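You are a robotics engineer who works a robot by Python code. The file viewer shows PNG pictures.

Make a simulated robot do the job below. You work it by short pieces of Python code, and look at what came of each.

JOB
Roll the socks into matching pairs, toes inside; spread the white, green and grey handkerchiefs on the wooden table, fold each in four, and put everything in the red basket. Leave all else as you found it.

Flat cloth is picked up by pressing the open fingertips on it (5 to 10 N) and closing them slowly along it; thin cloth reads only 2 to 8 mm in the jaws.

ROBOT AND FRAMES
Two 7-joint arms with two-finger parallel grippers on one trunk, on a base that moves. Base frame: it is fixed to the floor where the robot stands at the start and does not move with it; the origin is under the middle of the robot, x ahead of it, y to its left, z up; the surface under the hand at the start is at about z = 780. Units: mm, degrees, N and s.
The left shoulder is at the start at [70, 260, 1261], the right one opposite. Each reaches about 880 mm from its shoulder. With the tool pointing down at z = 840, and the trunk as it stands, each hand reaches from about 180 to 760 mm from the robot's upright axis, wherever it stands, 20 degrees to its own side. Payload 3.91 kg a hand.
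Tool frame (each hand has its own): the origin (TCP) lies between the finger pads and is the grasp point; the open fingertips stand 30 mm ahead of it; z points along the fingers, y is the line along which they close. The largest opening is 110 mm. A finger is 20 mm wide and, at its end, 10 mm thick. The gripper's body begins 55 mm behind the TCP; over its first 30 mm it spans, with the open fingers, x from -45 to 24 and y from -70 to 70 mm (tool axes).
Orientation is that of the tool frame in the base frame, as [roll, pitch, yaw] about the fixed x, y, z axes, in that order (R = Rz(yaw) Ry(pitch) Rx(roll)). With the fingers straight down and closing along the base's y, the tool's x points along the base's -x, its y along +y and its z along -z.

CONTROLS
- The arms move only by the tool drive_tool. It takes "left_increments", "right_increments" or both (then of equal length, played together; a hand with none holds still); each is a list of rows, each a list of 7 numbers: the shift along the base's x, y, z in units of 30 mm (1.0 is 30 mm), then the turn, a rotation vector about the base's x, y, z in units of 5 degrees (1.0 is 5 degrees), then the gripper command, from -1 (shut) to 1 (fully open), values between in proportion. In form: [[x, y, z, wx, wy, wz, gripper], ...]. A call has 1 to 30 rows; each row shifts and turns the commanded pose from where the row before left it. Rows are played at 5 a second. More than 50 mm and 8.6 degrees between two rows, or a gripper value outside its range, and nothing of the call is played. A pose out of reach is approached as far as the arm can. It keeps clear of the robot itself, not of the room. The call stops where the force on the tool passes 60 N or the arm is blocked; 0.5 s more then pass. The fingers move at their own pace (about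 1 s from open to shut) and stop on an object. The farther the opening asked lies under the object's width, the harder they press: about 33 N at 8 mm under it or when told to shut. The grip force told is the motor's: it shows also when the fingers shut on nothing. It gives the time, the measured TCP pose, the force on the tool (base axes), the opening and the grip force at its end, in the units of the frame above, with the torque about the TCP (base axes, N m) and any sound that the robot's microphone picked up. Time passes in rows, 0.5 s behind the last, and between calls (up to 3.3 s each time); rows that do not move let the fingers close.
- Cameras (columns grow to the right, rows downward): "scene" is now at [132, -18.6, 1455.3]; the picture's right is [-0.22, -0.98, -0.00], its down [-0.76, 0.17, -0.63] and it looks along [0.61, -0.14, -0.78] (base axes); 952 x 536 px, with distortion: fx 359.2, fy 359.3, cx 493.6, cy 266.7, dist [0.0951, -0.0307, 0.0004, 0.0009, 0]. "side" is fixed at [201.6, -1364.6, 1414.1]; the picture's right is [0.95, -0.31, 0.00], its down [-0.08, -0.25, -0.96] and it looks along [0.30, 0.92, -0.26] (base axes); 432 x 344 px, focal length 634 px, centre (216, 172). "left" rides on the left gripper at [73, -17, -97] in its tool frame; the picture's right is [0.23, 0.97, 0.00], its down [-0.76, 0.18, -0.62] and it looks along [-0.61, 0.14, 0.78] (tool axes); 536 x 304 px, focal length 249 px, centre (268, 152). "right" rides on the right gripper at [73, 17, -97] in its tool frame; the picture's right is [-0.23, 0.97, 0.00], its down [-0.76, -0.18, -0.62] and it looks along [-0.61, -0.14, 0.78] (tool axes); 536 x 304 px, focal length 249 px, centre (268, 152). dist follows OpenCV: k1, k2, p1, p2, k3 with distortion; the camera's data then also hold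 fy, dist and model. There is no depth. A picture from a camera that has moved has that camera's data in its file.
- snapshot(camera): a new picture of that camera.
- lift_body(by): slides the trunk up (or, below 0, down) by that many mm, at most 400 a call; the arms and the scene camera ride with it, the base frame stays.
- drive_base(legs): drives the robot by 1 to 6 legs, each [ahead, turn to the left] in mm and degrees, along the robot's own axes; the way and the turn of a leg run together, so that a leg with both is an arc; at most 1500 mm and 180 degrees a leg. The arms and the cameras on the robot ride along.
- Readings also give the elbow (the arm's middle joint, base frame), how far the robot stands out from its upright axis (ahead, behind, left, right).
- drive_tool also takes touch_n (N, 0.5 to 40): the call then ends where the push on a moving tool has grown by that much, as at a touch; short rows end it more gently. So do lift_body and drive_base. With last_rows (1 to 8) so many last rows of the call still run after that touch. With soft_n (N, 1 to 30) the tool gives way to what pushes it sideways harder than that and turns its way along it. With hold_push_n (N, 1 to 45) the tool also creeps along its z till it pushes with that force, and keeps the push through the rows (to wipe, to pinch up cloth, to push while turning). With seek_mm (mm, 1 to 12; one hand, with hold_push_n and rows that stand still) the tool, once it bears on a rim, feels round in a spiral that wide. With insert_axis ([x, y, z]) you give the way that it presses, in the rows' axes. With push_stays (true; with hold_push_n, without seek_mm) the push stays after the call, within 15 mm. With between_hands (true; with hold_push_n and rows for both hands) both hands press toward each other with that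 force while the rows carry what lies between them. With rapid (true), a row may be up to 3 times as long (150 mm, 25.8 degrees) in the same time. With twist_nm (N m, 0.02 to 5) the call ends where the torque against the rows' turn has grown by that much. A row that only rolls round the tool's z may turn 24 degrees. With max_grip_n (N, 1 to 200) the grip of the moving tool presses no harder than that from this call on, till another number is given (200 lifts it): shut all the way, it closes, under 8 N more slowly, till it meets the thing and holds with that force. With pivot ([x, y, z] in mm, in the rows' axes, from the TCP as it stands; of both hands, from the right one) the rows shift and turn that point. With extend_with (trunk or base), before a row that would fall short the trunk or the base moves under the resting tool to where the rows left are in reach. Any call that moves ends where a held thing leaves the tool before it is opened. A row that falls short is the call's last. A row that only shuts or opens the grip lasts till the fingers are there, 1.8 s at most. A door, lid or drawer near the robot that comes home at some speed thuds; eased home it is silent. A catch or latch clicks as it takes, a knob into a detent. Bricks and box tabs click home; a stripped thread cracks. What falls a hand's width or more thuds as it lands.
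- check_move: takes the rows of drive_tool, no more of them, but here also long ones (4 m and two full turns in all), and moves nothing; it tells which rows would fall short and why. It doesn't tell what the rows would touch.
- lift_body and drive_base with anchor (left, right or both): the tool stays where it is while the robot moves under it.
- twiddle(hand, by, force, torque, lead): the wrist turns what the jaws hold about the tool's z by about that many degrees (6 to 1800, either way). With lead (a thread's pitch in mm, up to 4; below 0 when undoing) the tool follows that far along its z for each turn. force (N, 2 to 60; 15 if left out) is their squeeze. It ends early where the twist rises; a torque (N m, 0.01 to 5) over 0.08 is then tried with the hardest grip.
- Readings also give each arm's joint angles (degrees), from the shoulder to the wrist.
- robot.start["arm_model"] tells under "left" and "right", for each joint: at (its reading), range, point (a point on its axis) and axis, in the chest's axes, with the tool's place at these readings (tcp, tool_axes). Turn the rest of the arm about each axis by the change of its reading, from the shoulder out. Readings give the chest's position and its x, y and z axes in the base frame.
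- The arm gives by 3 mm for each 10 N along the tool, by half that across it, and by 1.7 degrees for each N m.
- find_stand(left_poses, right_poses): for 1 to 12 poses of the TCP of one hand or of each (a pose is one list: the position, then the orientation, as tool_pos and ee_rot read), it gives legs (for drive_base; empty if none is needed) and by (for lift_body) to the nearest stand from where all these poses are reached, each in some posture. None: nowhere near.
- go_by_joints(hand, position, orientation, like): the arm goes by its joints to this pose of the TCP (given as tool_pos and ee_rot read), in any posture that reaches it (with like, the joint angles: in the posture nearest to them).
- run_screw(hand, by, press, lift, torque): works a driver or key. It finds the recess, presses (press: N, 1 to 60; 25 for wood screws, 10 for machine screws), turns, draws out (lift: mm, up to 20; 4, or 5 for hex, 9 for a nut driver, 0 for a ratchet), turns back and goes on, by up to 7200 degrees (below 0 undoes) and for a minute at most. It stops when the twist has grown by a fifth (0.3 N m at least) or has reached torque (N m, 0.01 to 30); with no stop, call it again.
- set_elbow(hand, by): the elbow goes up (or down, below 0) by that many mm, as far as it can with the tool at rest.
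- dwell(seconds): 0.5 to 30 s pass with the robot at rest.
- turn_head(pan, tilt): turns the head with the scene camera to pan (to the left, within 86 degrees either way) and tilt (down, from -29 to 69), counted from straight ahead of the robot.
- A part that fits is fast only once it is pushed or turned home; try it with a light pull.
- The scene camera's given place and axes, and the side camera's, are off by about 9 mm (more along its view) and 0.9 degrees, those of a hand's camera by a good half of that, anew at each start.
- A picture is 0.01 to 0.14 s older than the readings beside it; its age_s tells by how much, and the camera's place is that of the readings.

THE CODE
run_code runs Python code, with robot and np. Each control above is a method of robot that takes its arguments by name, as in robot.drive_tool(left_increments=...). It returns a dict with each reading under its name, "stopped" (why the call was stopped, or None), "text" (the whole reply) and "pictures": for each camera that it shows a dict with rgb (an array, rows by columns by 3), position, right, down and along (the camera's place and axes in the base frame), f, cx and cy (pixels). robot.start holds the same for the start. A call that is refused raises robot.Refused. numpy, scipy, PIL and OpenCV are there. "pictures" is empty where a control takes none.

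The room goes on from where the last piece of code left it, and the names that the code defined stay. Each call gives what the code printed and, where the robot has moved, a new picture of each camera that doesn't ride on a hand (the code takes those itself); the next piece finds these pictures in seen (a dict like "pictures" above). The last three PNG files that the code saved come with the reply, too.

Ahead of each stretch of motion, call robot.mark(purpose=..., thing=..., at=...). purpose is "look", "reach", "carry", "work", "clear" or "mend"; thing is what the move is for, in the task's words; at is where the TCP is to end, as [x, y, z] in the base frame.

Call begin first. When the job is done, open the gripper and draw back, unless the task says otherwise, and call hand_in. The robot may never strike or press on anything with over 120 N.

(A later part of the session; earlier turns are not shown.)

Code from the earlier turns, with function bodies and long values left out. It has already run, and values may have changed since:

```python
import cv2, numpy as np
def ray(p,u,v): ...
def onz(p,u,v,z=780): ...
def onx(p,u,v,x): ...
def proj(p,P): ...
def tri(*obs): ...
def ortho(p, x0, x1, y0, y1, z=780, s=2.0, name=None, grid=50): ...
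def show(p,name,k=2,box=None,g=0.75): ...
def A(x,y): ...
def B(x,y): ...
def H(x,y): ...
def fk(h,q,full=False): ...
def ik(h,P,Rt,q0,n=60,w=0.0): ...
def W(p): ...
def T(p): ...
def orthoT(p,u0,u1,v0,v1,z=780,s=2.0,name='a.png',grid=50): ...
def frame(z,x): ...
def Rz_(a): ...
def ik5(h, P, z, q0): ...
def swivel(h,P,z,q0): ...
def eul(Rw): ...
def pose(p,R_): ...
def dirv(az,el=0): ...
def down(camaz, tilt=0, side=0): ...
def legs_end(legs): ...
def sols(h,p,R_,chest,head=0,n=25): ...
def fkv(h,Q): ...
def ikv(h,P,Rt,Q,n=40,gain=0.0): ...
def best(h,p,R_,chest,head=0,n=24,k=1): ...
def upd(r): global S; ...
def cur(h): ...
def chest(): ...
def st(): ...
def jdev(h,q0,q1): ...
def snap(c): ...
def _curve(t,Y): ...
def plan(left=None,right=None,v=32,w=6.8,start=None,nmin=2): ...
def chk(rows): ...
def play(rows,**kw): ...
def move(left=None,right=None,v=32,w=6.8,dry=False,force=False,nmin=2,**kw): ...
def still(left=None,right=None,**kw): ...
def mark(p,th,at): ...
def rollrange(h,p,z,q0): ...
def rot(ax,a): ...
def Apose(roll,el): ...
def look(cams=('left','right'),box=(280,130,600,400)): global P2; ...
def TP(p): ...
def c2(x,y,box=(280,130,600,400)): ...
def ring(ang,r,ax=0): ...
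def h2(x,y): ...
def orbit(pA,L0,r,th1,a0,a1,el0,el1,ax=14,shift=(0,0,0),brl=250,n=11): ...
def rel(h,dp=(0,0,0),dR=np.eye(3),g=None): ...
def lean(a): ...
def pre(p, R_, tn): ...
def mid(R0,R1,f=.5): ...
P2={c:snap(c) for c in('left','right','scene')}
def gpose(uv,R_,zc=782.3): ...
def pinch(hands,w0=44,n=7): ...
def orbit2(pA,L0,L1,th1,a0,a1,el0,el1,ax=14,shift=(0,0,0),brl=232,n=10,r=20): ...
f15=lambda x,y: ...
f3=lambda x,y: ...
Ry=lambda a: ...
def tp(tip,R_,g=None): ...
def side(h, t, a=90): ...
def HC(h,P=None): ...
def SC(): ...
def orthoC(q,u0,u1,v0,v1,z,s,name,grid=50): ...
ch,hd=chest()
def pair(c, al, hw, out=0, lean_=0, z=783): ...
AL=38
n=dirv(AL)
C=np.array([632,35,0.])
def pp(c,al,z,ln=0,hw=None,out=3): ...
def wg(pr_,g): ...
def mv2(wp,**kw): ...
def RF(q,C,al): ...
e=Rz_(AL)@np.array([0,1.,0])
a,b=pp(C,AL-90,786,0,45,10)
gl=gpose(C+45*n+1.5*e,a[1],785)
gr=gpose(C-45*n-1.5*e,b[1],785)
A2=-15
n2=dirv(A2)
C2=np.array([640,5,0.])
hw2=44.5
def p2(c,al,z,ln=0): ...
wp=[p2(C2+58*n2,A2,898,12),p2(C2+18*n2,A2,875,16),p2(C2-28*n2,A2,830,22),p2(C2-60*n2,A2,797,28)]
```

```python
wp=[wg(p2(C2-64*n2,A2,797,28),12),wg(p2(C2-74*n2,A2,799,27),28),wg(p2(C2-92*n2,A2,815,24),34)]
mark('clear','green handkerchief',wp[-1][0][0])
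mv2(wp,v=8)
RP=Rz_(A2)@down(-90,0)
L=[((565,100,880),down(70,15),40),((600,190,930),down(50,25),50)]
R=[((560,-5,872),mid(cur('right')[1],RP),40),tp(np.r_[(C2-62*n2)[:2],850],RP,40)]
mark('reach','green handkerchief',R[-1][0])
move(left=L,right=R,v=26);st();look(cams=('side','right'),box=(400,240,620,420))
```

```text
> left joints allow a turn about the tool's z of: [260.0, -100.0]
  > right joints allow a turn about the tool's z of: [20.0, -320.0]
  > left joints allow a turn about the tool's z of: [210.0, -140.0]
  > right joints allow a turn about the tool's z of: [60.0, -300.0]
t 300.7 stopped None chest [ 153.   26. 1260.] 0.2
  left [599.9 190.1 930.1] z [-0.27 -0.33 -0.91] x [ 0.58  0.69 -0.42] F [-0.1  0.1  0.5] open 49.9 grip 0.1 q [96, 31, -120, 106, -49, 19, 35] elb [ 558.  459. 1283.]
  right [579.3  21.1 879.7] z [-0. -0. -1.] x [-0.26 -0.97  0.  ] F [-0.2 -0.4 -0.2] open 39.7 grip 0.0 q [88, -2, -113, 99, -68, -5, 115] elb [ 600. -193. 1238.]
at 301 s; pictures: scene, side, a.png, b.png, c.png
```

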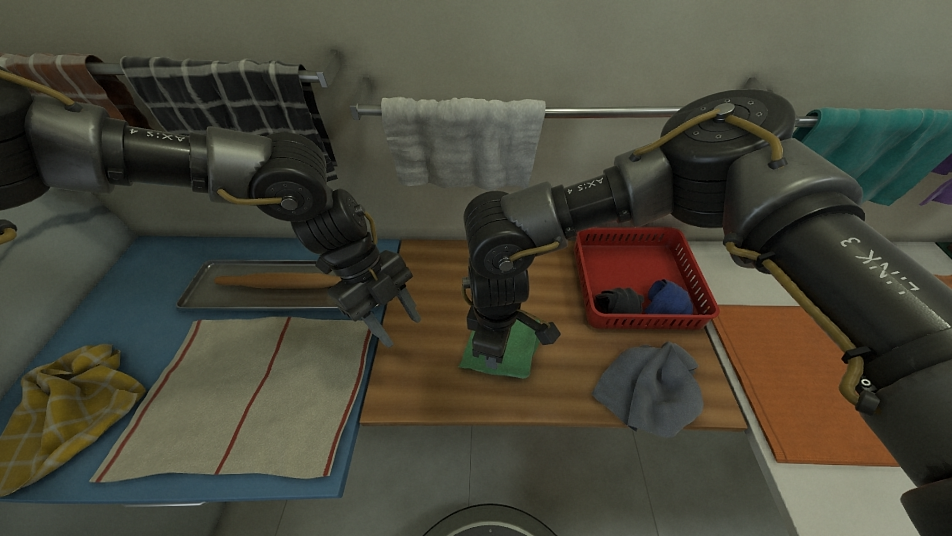

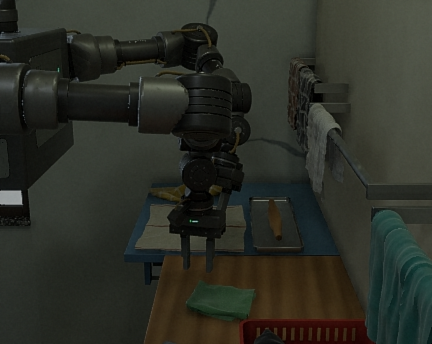

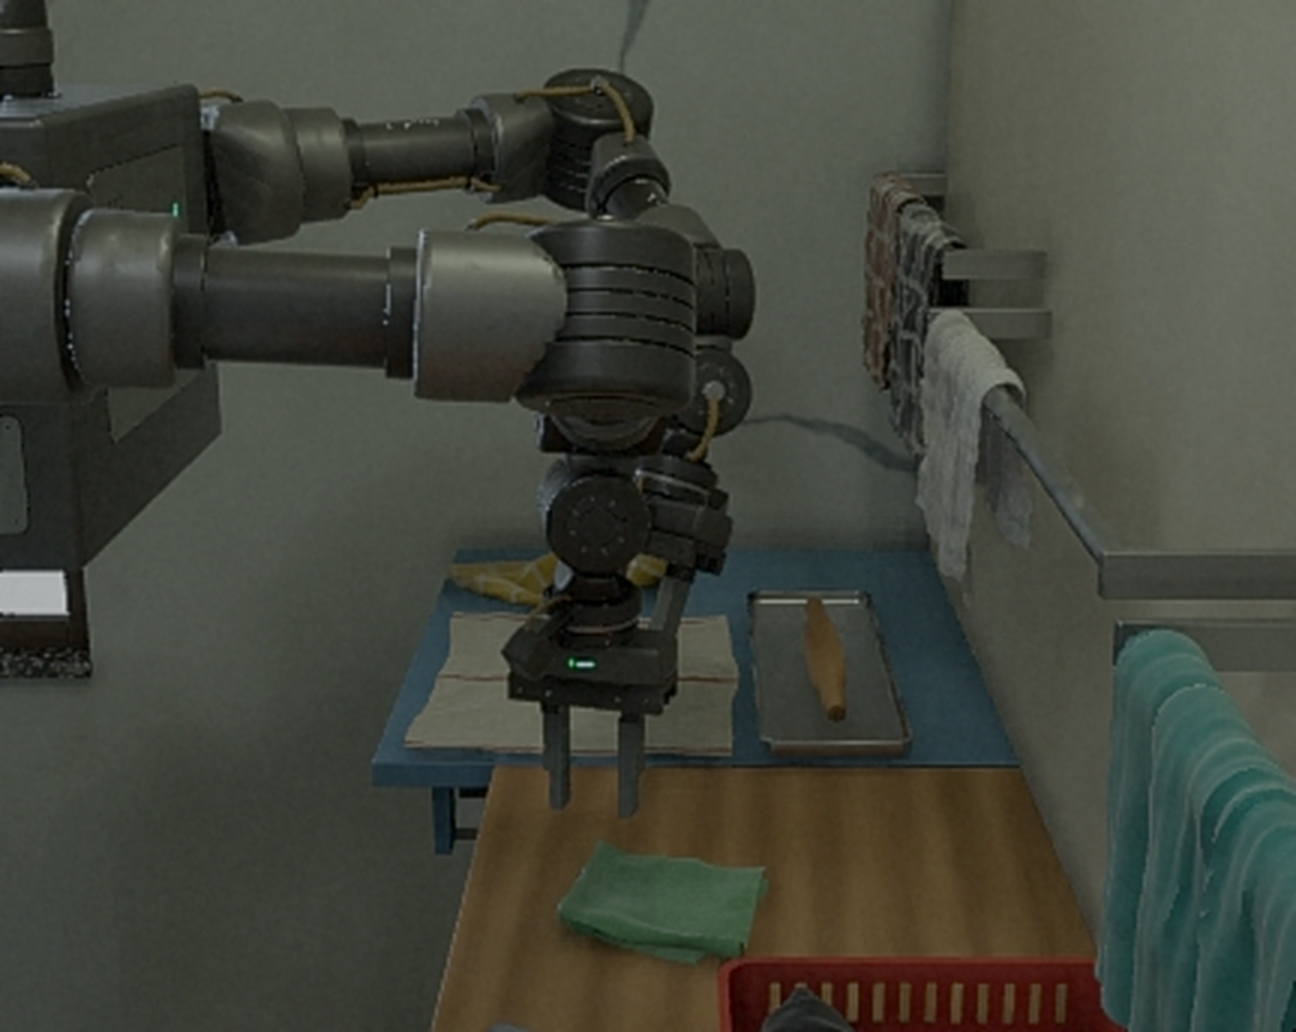

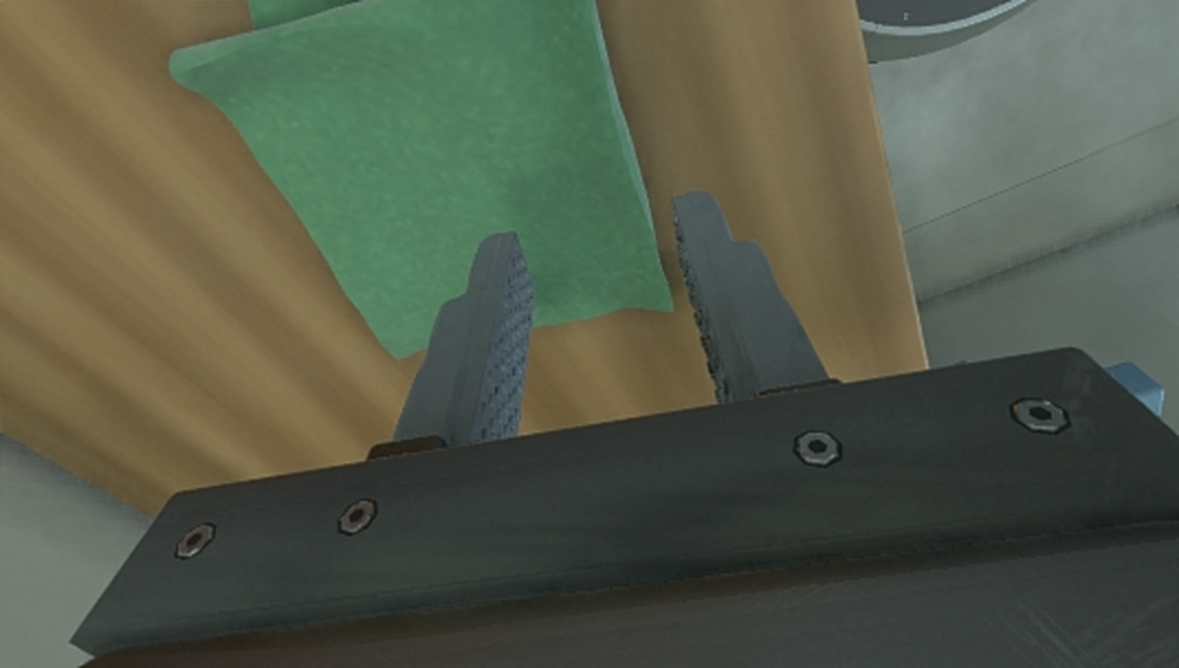

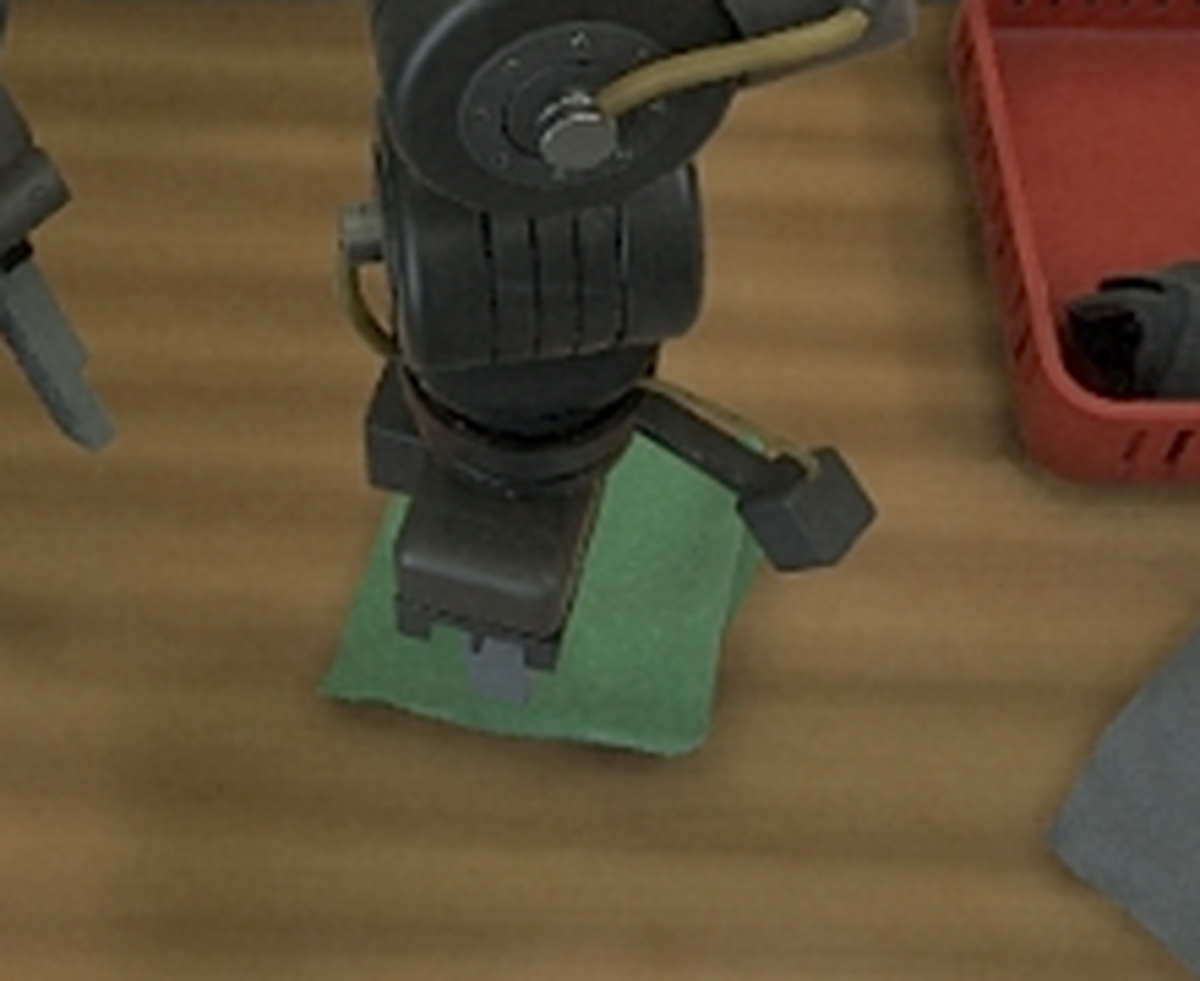

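```python
l,r=RF(HC('left'),C2,A2),RF(HC('right'),C2,A2)
orthoC(l,-110,110,-110,110,792,4,'a.png',25);orthoC(r,-110,110,-110,110,792,4,'b.png',25);show(P2['side'],'c.png',12,(175,270,270,330))
```

```text
at 301 s; pictures: a.png, b.png, c.png
```

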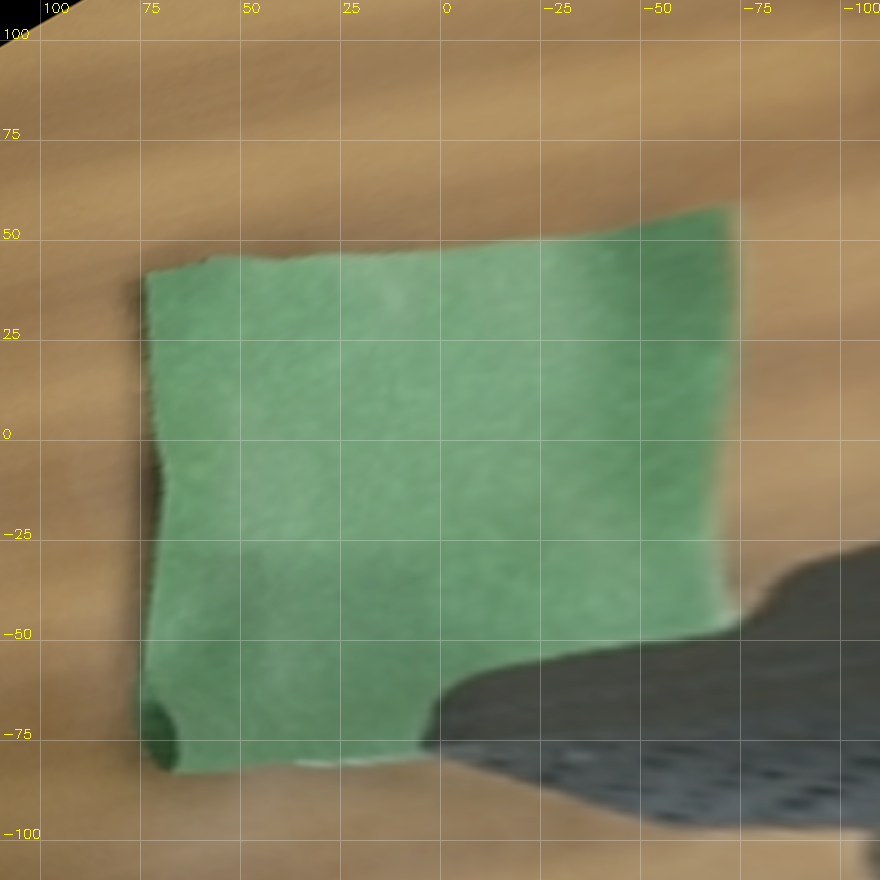

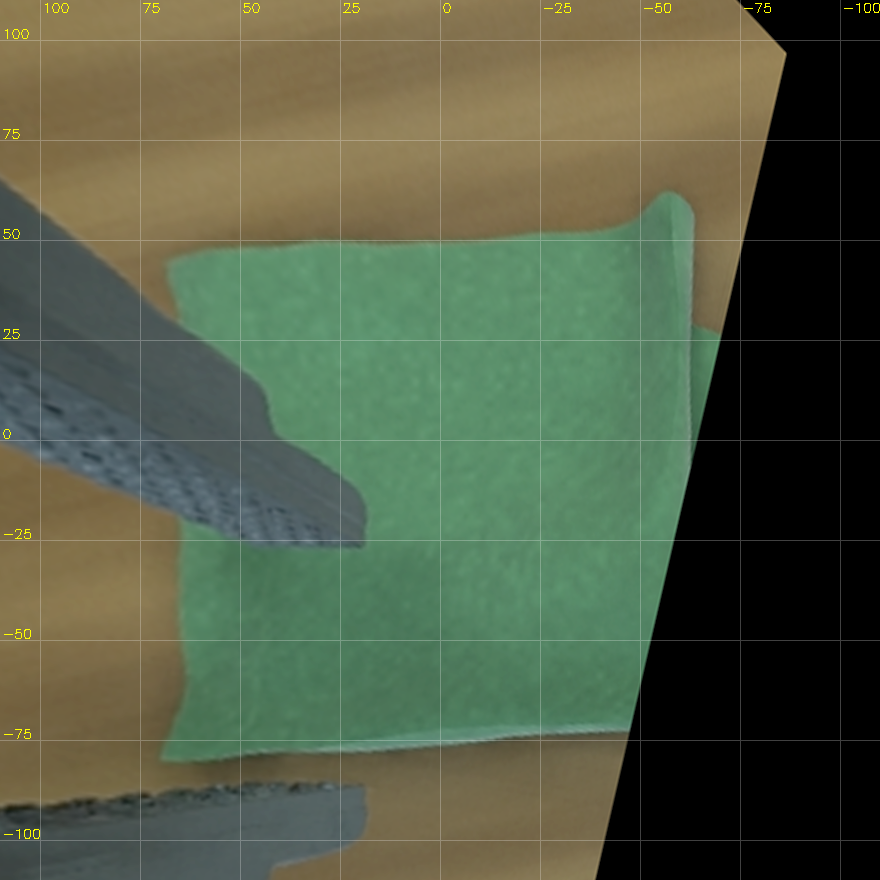

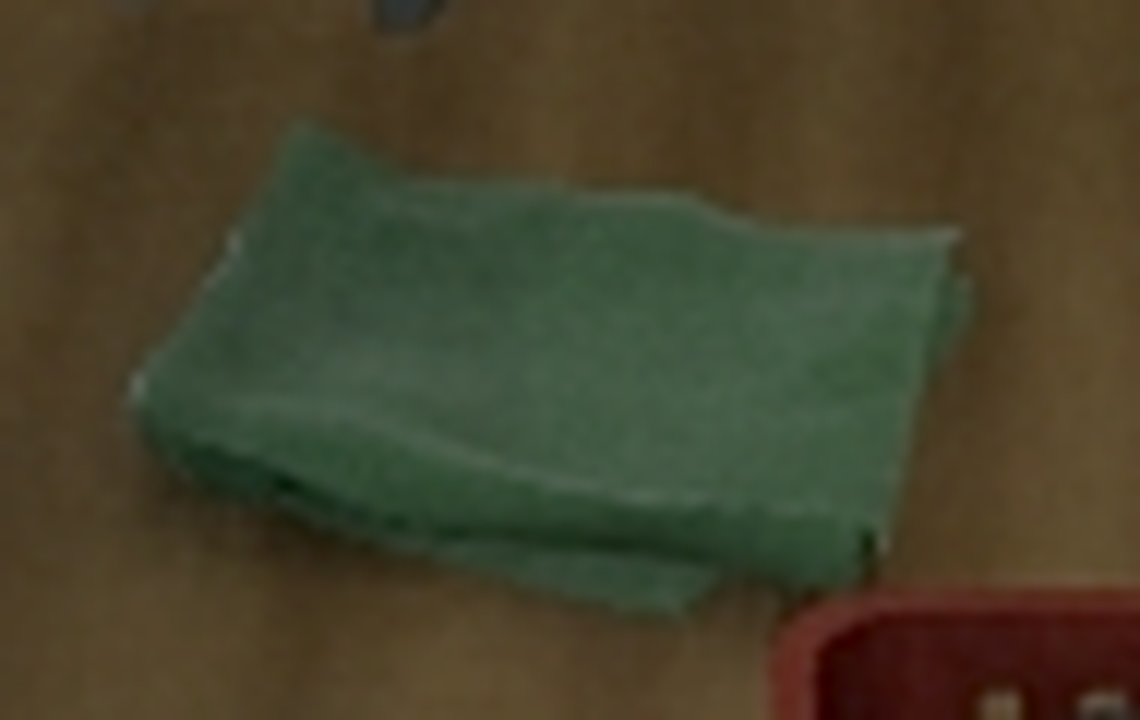

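```python
show(snap('left'),'a.png',6,(230,20,440,170));show(snap('right'),'b.png',5,(60,0,330,180))
```

```text
at 301 s; pictures: a.png, b.png
```

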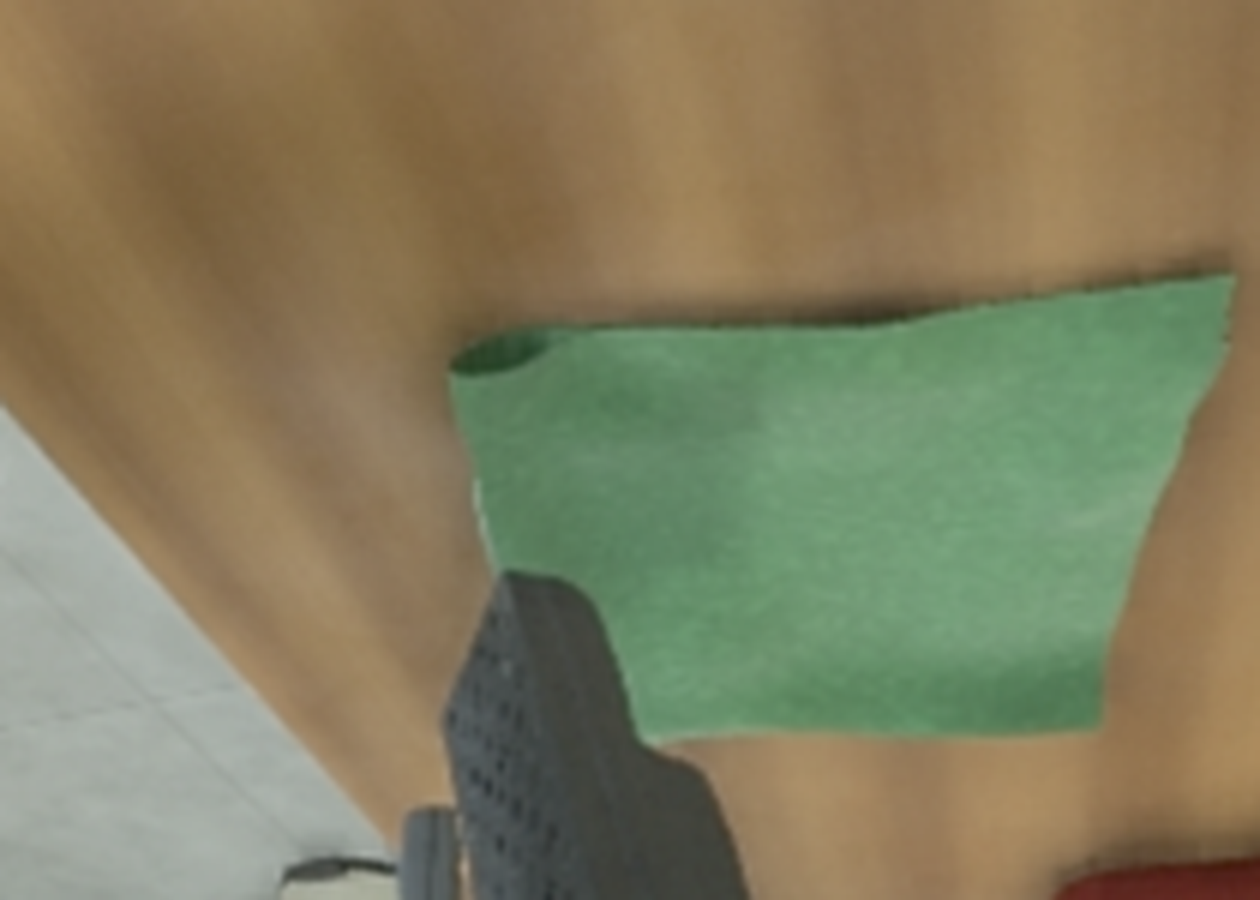

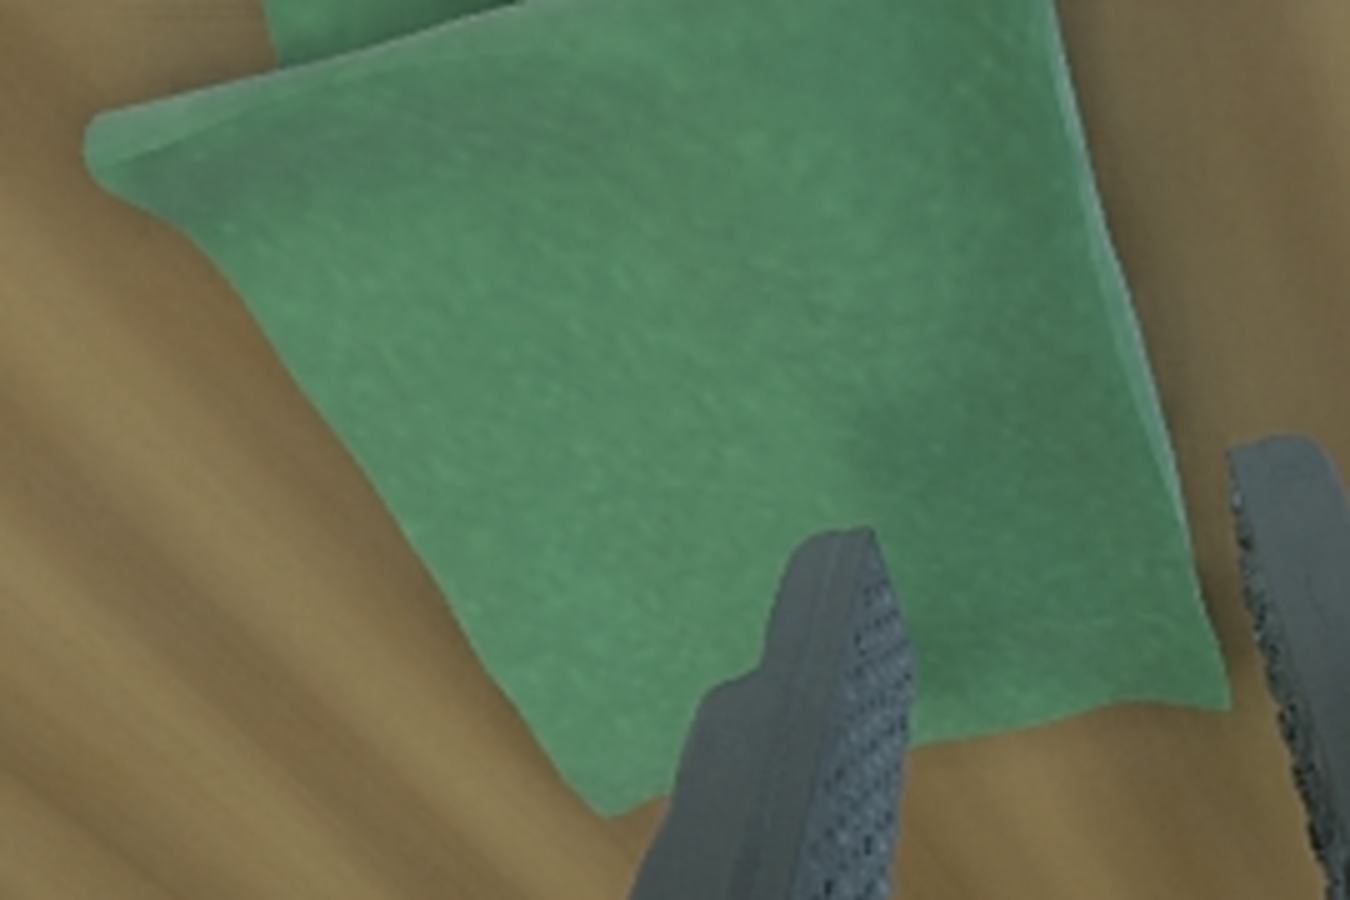

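```python
e2=Rz_(A2)@np.array([0,1.,0])
g=gpose(C2-66*n2+0*e2,RP,786)
mark('reach','green handkerchief',g)
move(right=[(g+[0,0,22],RP,44),(g,RP,44)],v=20);st()
pinch(['right'],w0=44,n=7);st();look(box=(400,240,620,420))
```

```text
> right joints allow a turn about the tool's z of: [70.0, -290.0]
t 302.1 stopped None chest [ 153.   26. 1259.] 0.2
  left [600.1 189.3 929.5] z [-0.27 -0.32 -0.91] x [ 0.58  0.7  -0.42] F [-0.1  0.3  0.4] open 49.9 grip 0.1 q [96, 31, -119, 106, -49, 19, 35] elb [ 559.  458. 1282.]
  right [577.   21.5 816. ] z [-0. -0. -1.] x [-0.26 -0.97  0.  ] F [-0.6  0.1  0.1] open 43.7 grip 0.1 q [82, -3, -118, 92, -63, -9, 110] elb [ 593. -184. 1193.]
  > right joints allow a turn about the tool's z of: [70.0, -290.0]
t 305.3 stopped None chest [ 152.   26. 1259.] 0.2
  left [599.6 189.2 929.7] z [-0.27 -0.32 -0.91] x [ 0.58  0.7  -0.42] F [-0.1 -0.1  0.6] open 49.9 grip 0.0 q [96, 31, -119, 106, -49, 19, 35] elb [ 559.  458. 1282.]
  right [577.6  22.2 812. ] z [ 0. -0. -1.] x [-0.26 -0.97  0.  ] F [ 0.6 -1.   7.2] open 9.9 grip 29.8 q [81, -4, -118, 91, -63, -9, 110] elb [ 593. -182. 1189.]
at 305 s; pictures: scene, side, a.png, b.png, c.png
```

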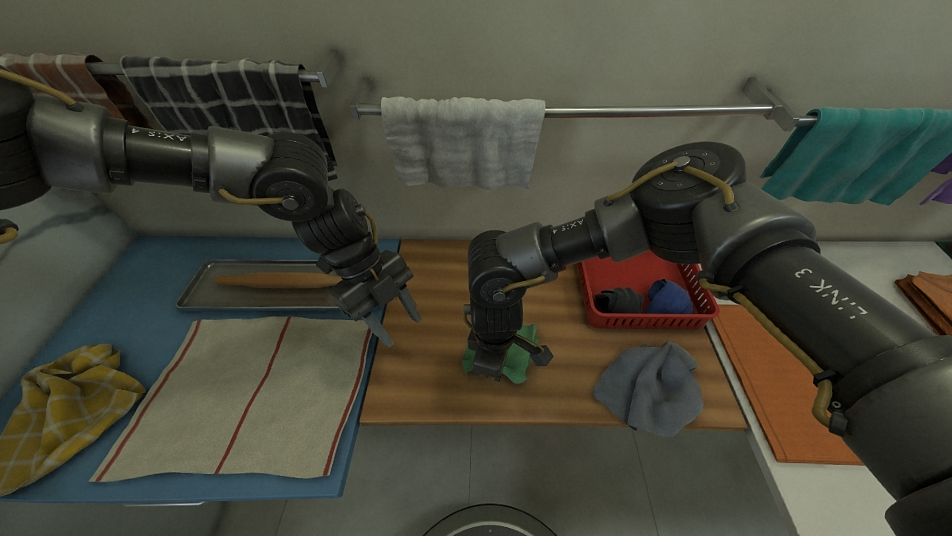

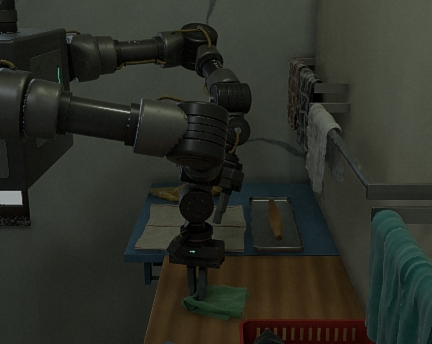

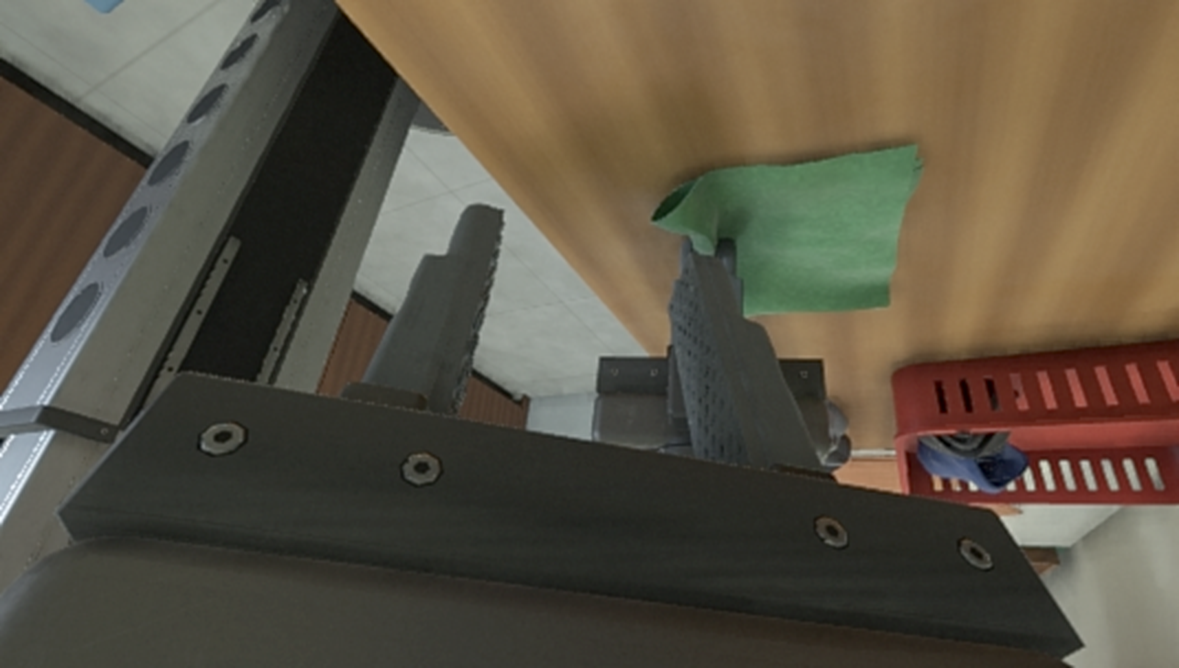

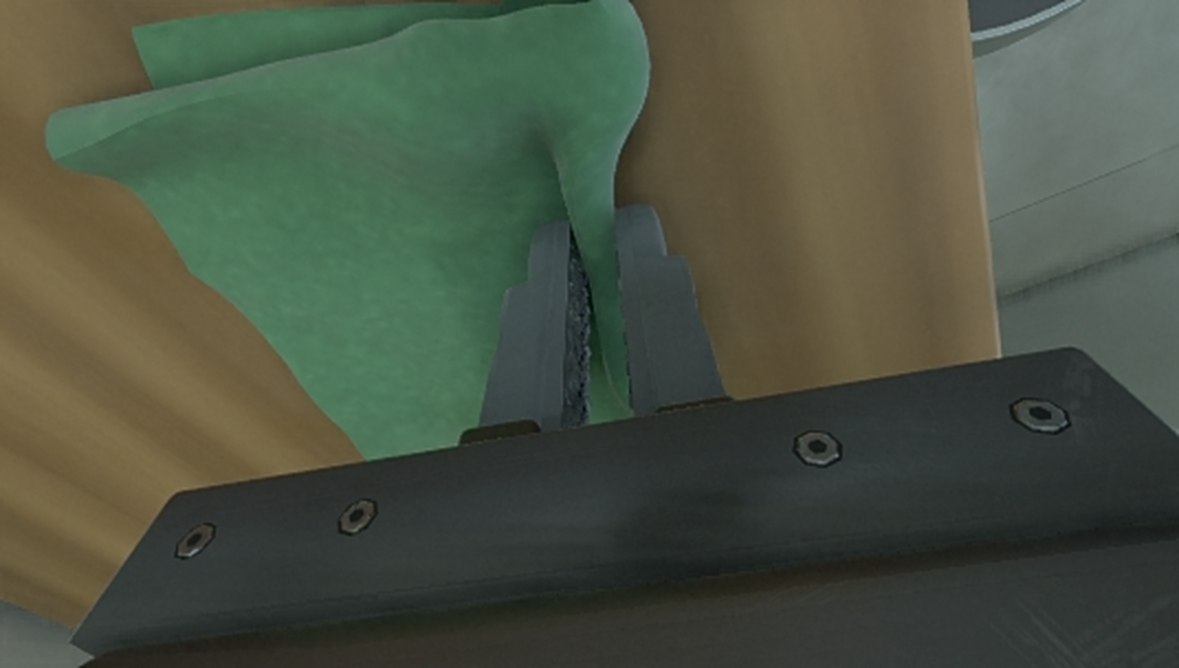

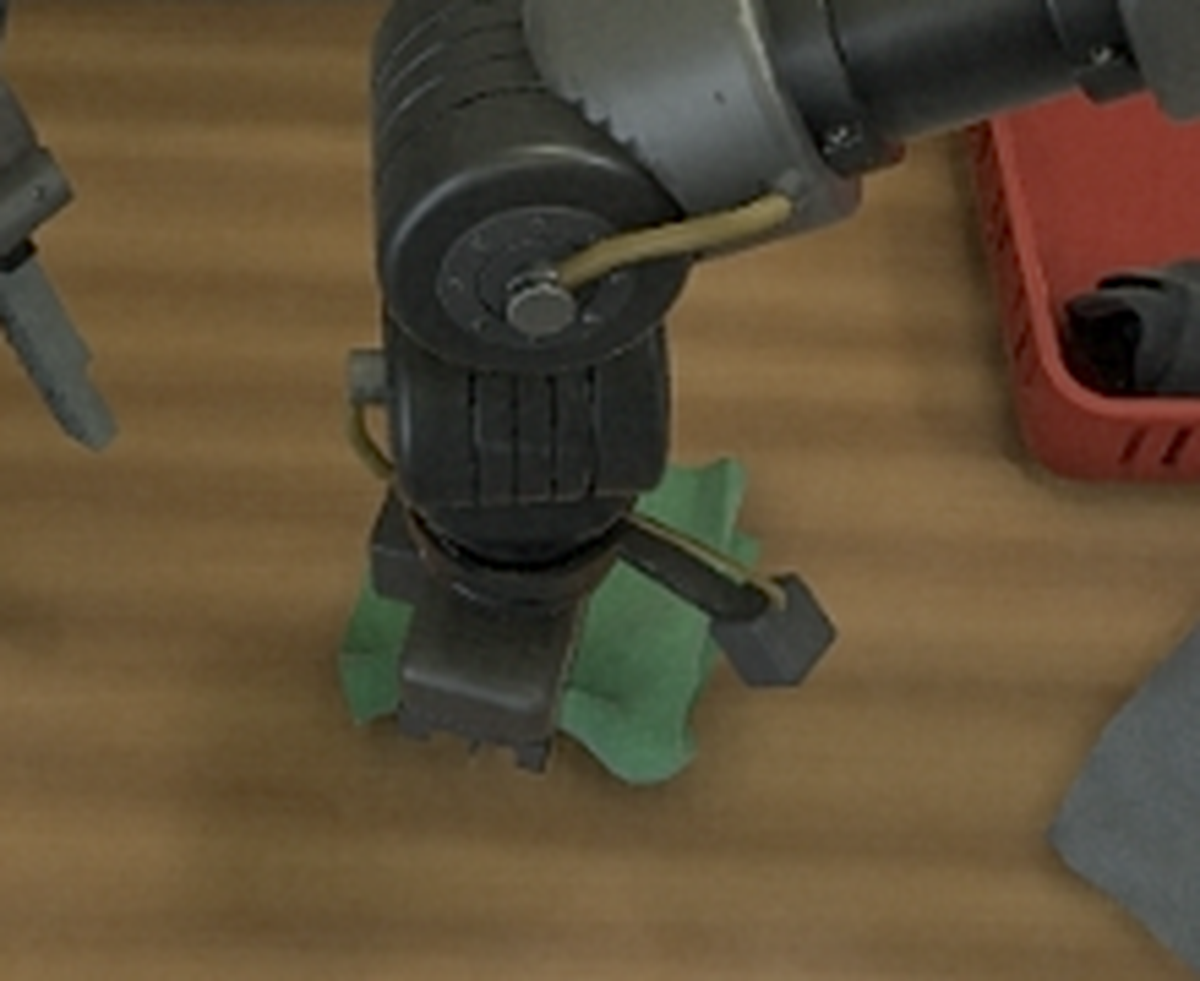

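```python
p0,R0=cur('right');t0=p0+30*R0[:,2]
RB=lambda ln:Ry(-ln)@down(-90,0)
R=[tp(t0+[6,-2,40],RP,0),tp(t0+[30,-10,125],mid(RP,RB(8),.4),0),tp((665,-60,978),RB(10),0)]
mark('carry','green handkerchief',tp((775,-290,797),RB(10))[0])
move(right=R,v=24);st();look(box=(400,180,720,400));show(P2['side'],'b.png',7,(170,200,330,335))
```

```text
> right joints allow a turn about the tool's z of: [80.0, -270.0]
t 308.0 stopped None chest [ 153.   26. 1259.] 0.2
  left [600.  189.2 929.6] z [-0.27 -0.32 -0.91] x [ 0.58  0.7  -0.42] F [0.1 0.4 0.4] open 49.9 grip 0.1 q [96, 31, -119, 106, -49, 19, 35] elb [ 558.  459. 1282.]
  right [ 659.2  -60.6 1004.4] z [ 0.17  0.01 -0.99] x [ 0.   -1.   -0.01] F [-0.4 -0.4 -0.7] open 8.4 grip 24.8 q [105, 12, -111, 107, -69, -1, 95] elb [ 590. -281. 1347.]
at 308 s; pictures: scene, side, a.png, c.png, b.png
```

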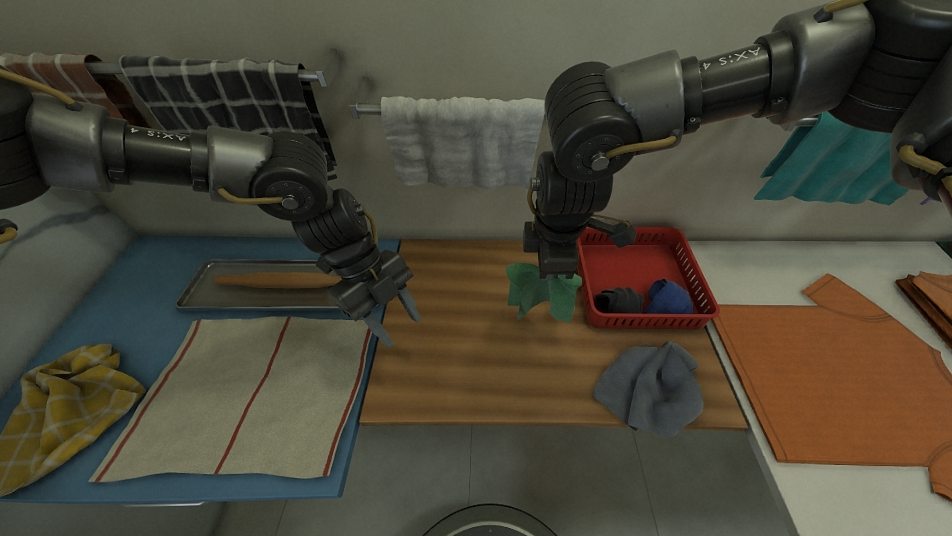

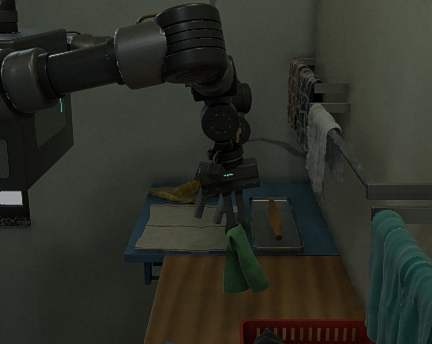

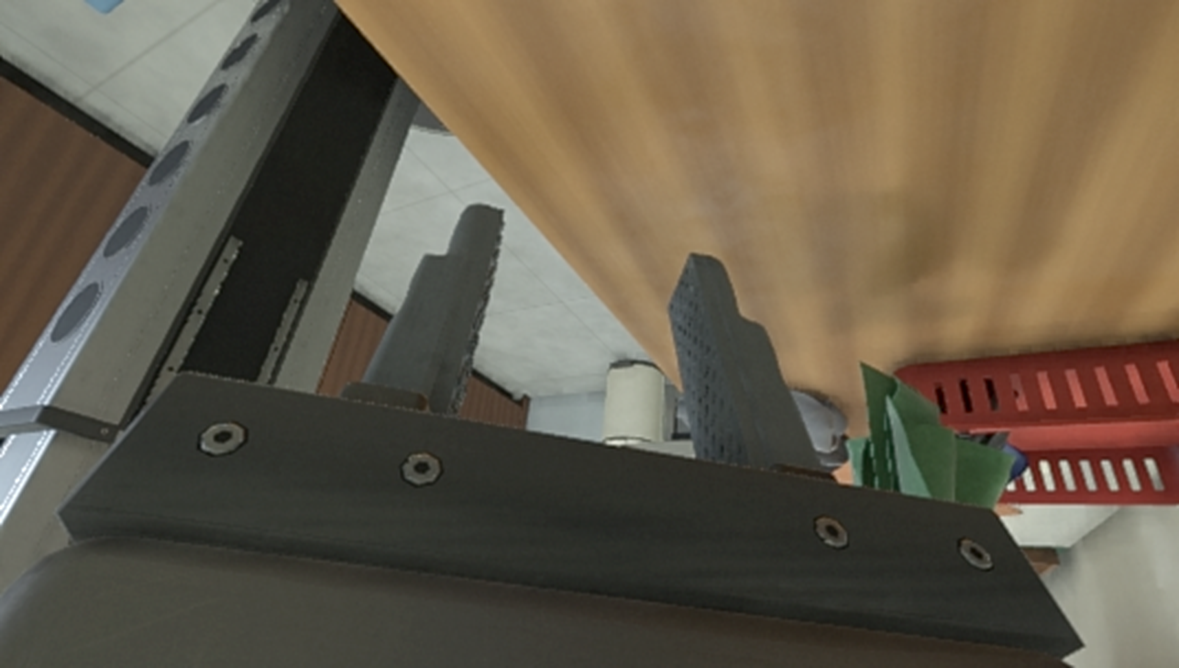

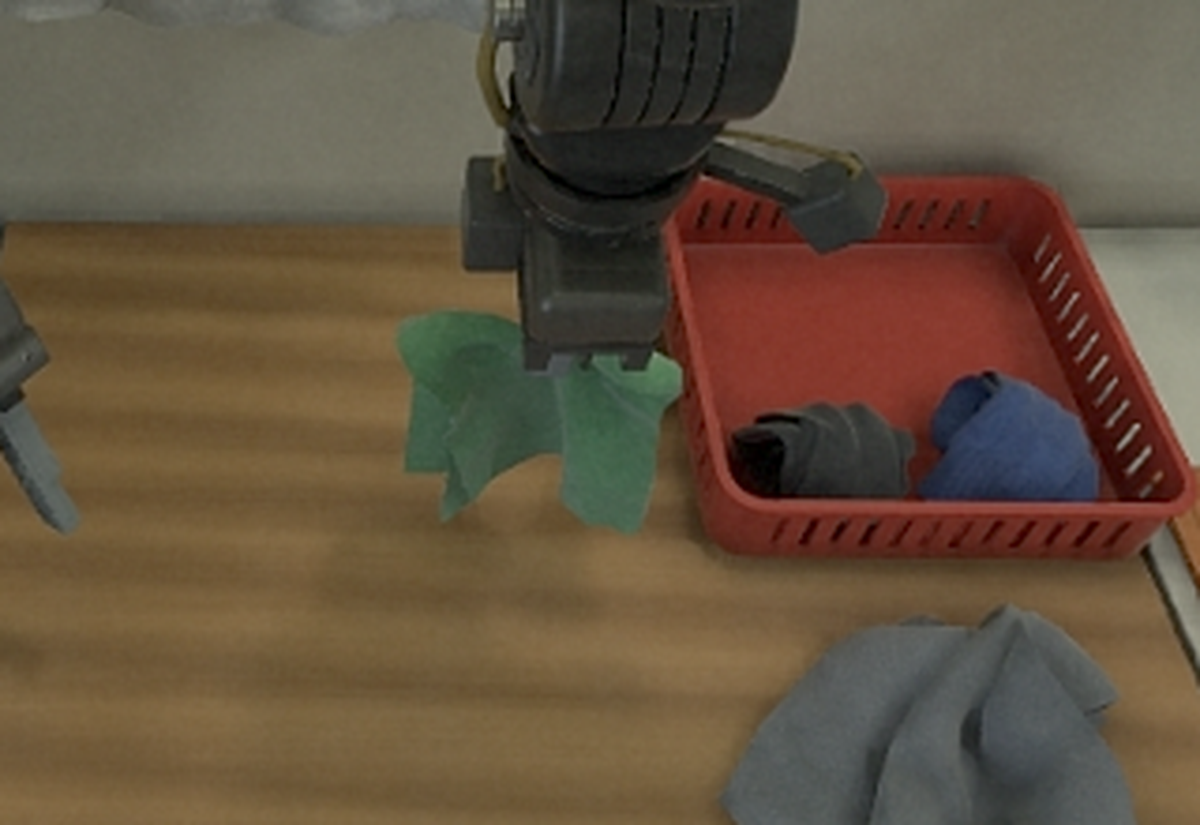

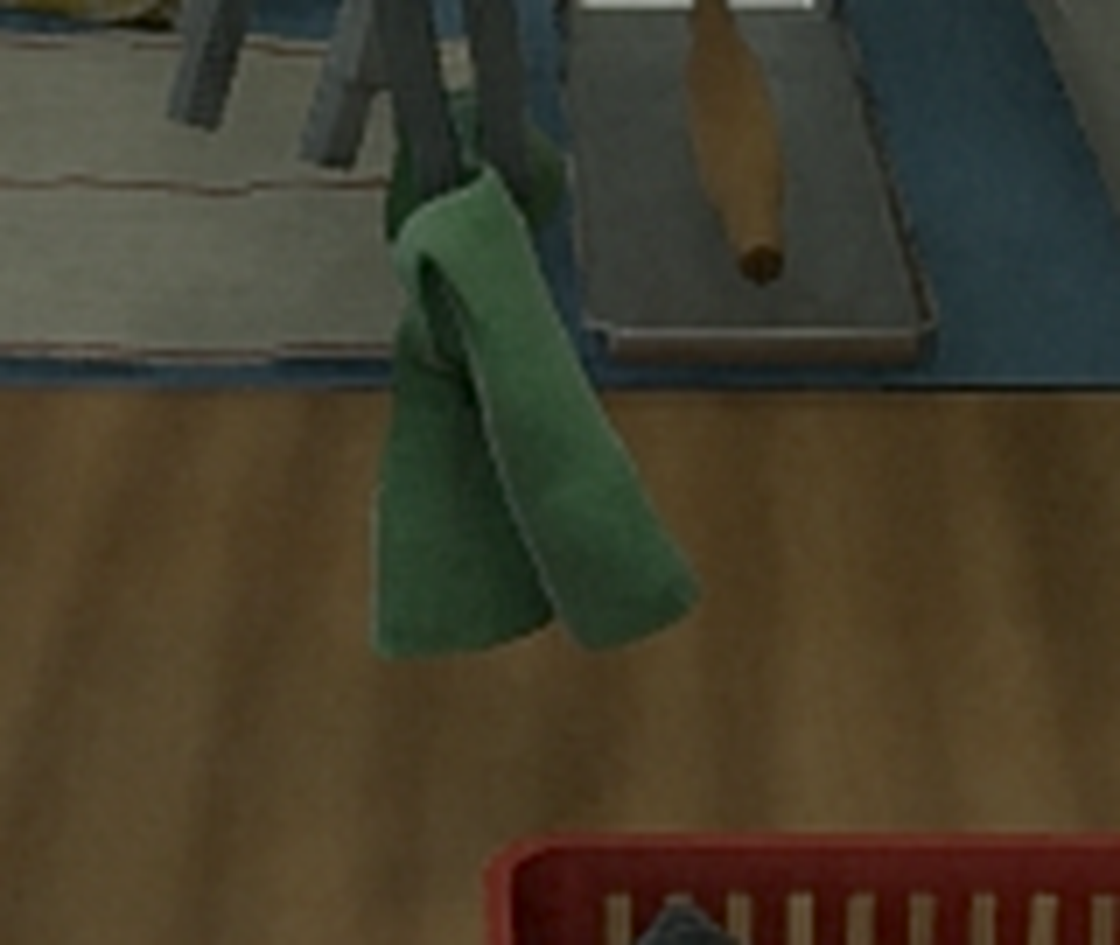

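```python
sc=SC();box=(400,180,720,400)
print('socks far',onz(sc,*c2(830,405,box),825),onz(sc,*c2(985,375,box),835))
VB=-268
R=[tp((740,-190,982),RB(24),0),tp((830,VB,965),RB(36),0),tp((862,VB,925),RB(40),0)]
for x in R+[tp((785,VB,798),RB(20))]:print(best('right',x[0],x[1],ch,hd))
move(right=R,v=26);st();look(cams=('side','right'),box=(500,160,760,380))
```

```text
socks far [ 742.61749074 -245.64318701  825.        ] [ 756.89755243 -330.86637576  835.        ]
(23, [108, 29, -120, 110, -61, -16, 79])
(30, [94, 41, -108, 97, -53, -28, 51])
(37, [82, 40, -97, 89, -47, -34, 37])
(32, [77, 35, -105, 80, -51, -21, 42])
  > right joints allow a turn about the tool's z of: [340.0, -230.0]
t 312.3 stopped None chest [ 152.   26. 1260.] 0.2
  left [599.9 189.4 929.6] z [-0.27 -0.32 -0.91] x [ 0.58  0.7  -0.42] F [-0.   0.3  0.4] open 49.9 grip 0.1 q [96, 31, -120, 106, -49, 19, 35] elb [ 559.  458. 1282.]
  right [ 842.  -267.9  948.5] z [ 0.64 -0.   -0.76] x [-0. -1.  0.] F [-0.3 -0.2 -0.4] open 8.7 grip 25.7 q [94, 37, -119, 90, -37, -28, 48] elb [ 544. -437. 1267.]
at 312 s; pictures: scene, side, a.png, b.png, c.png
```

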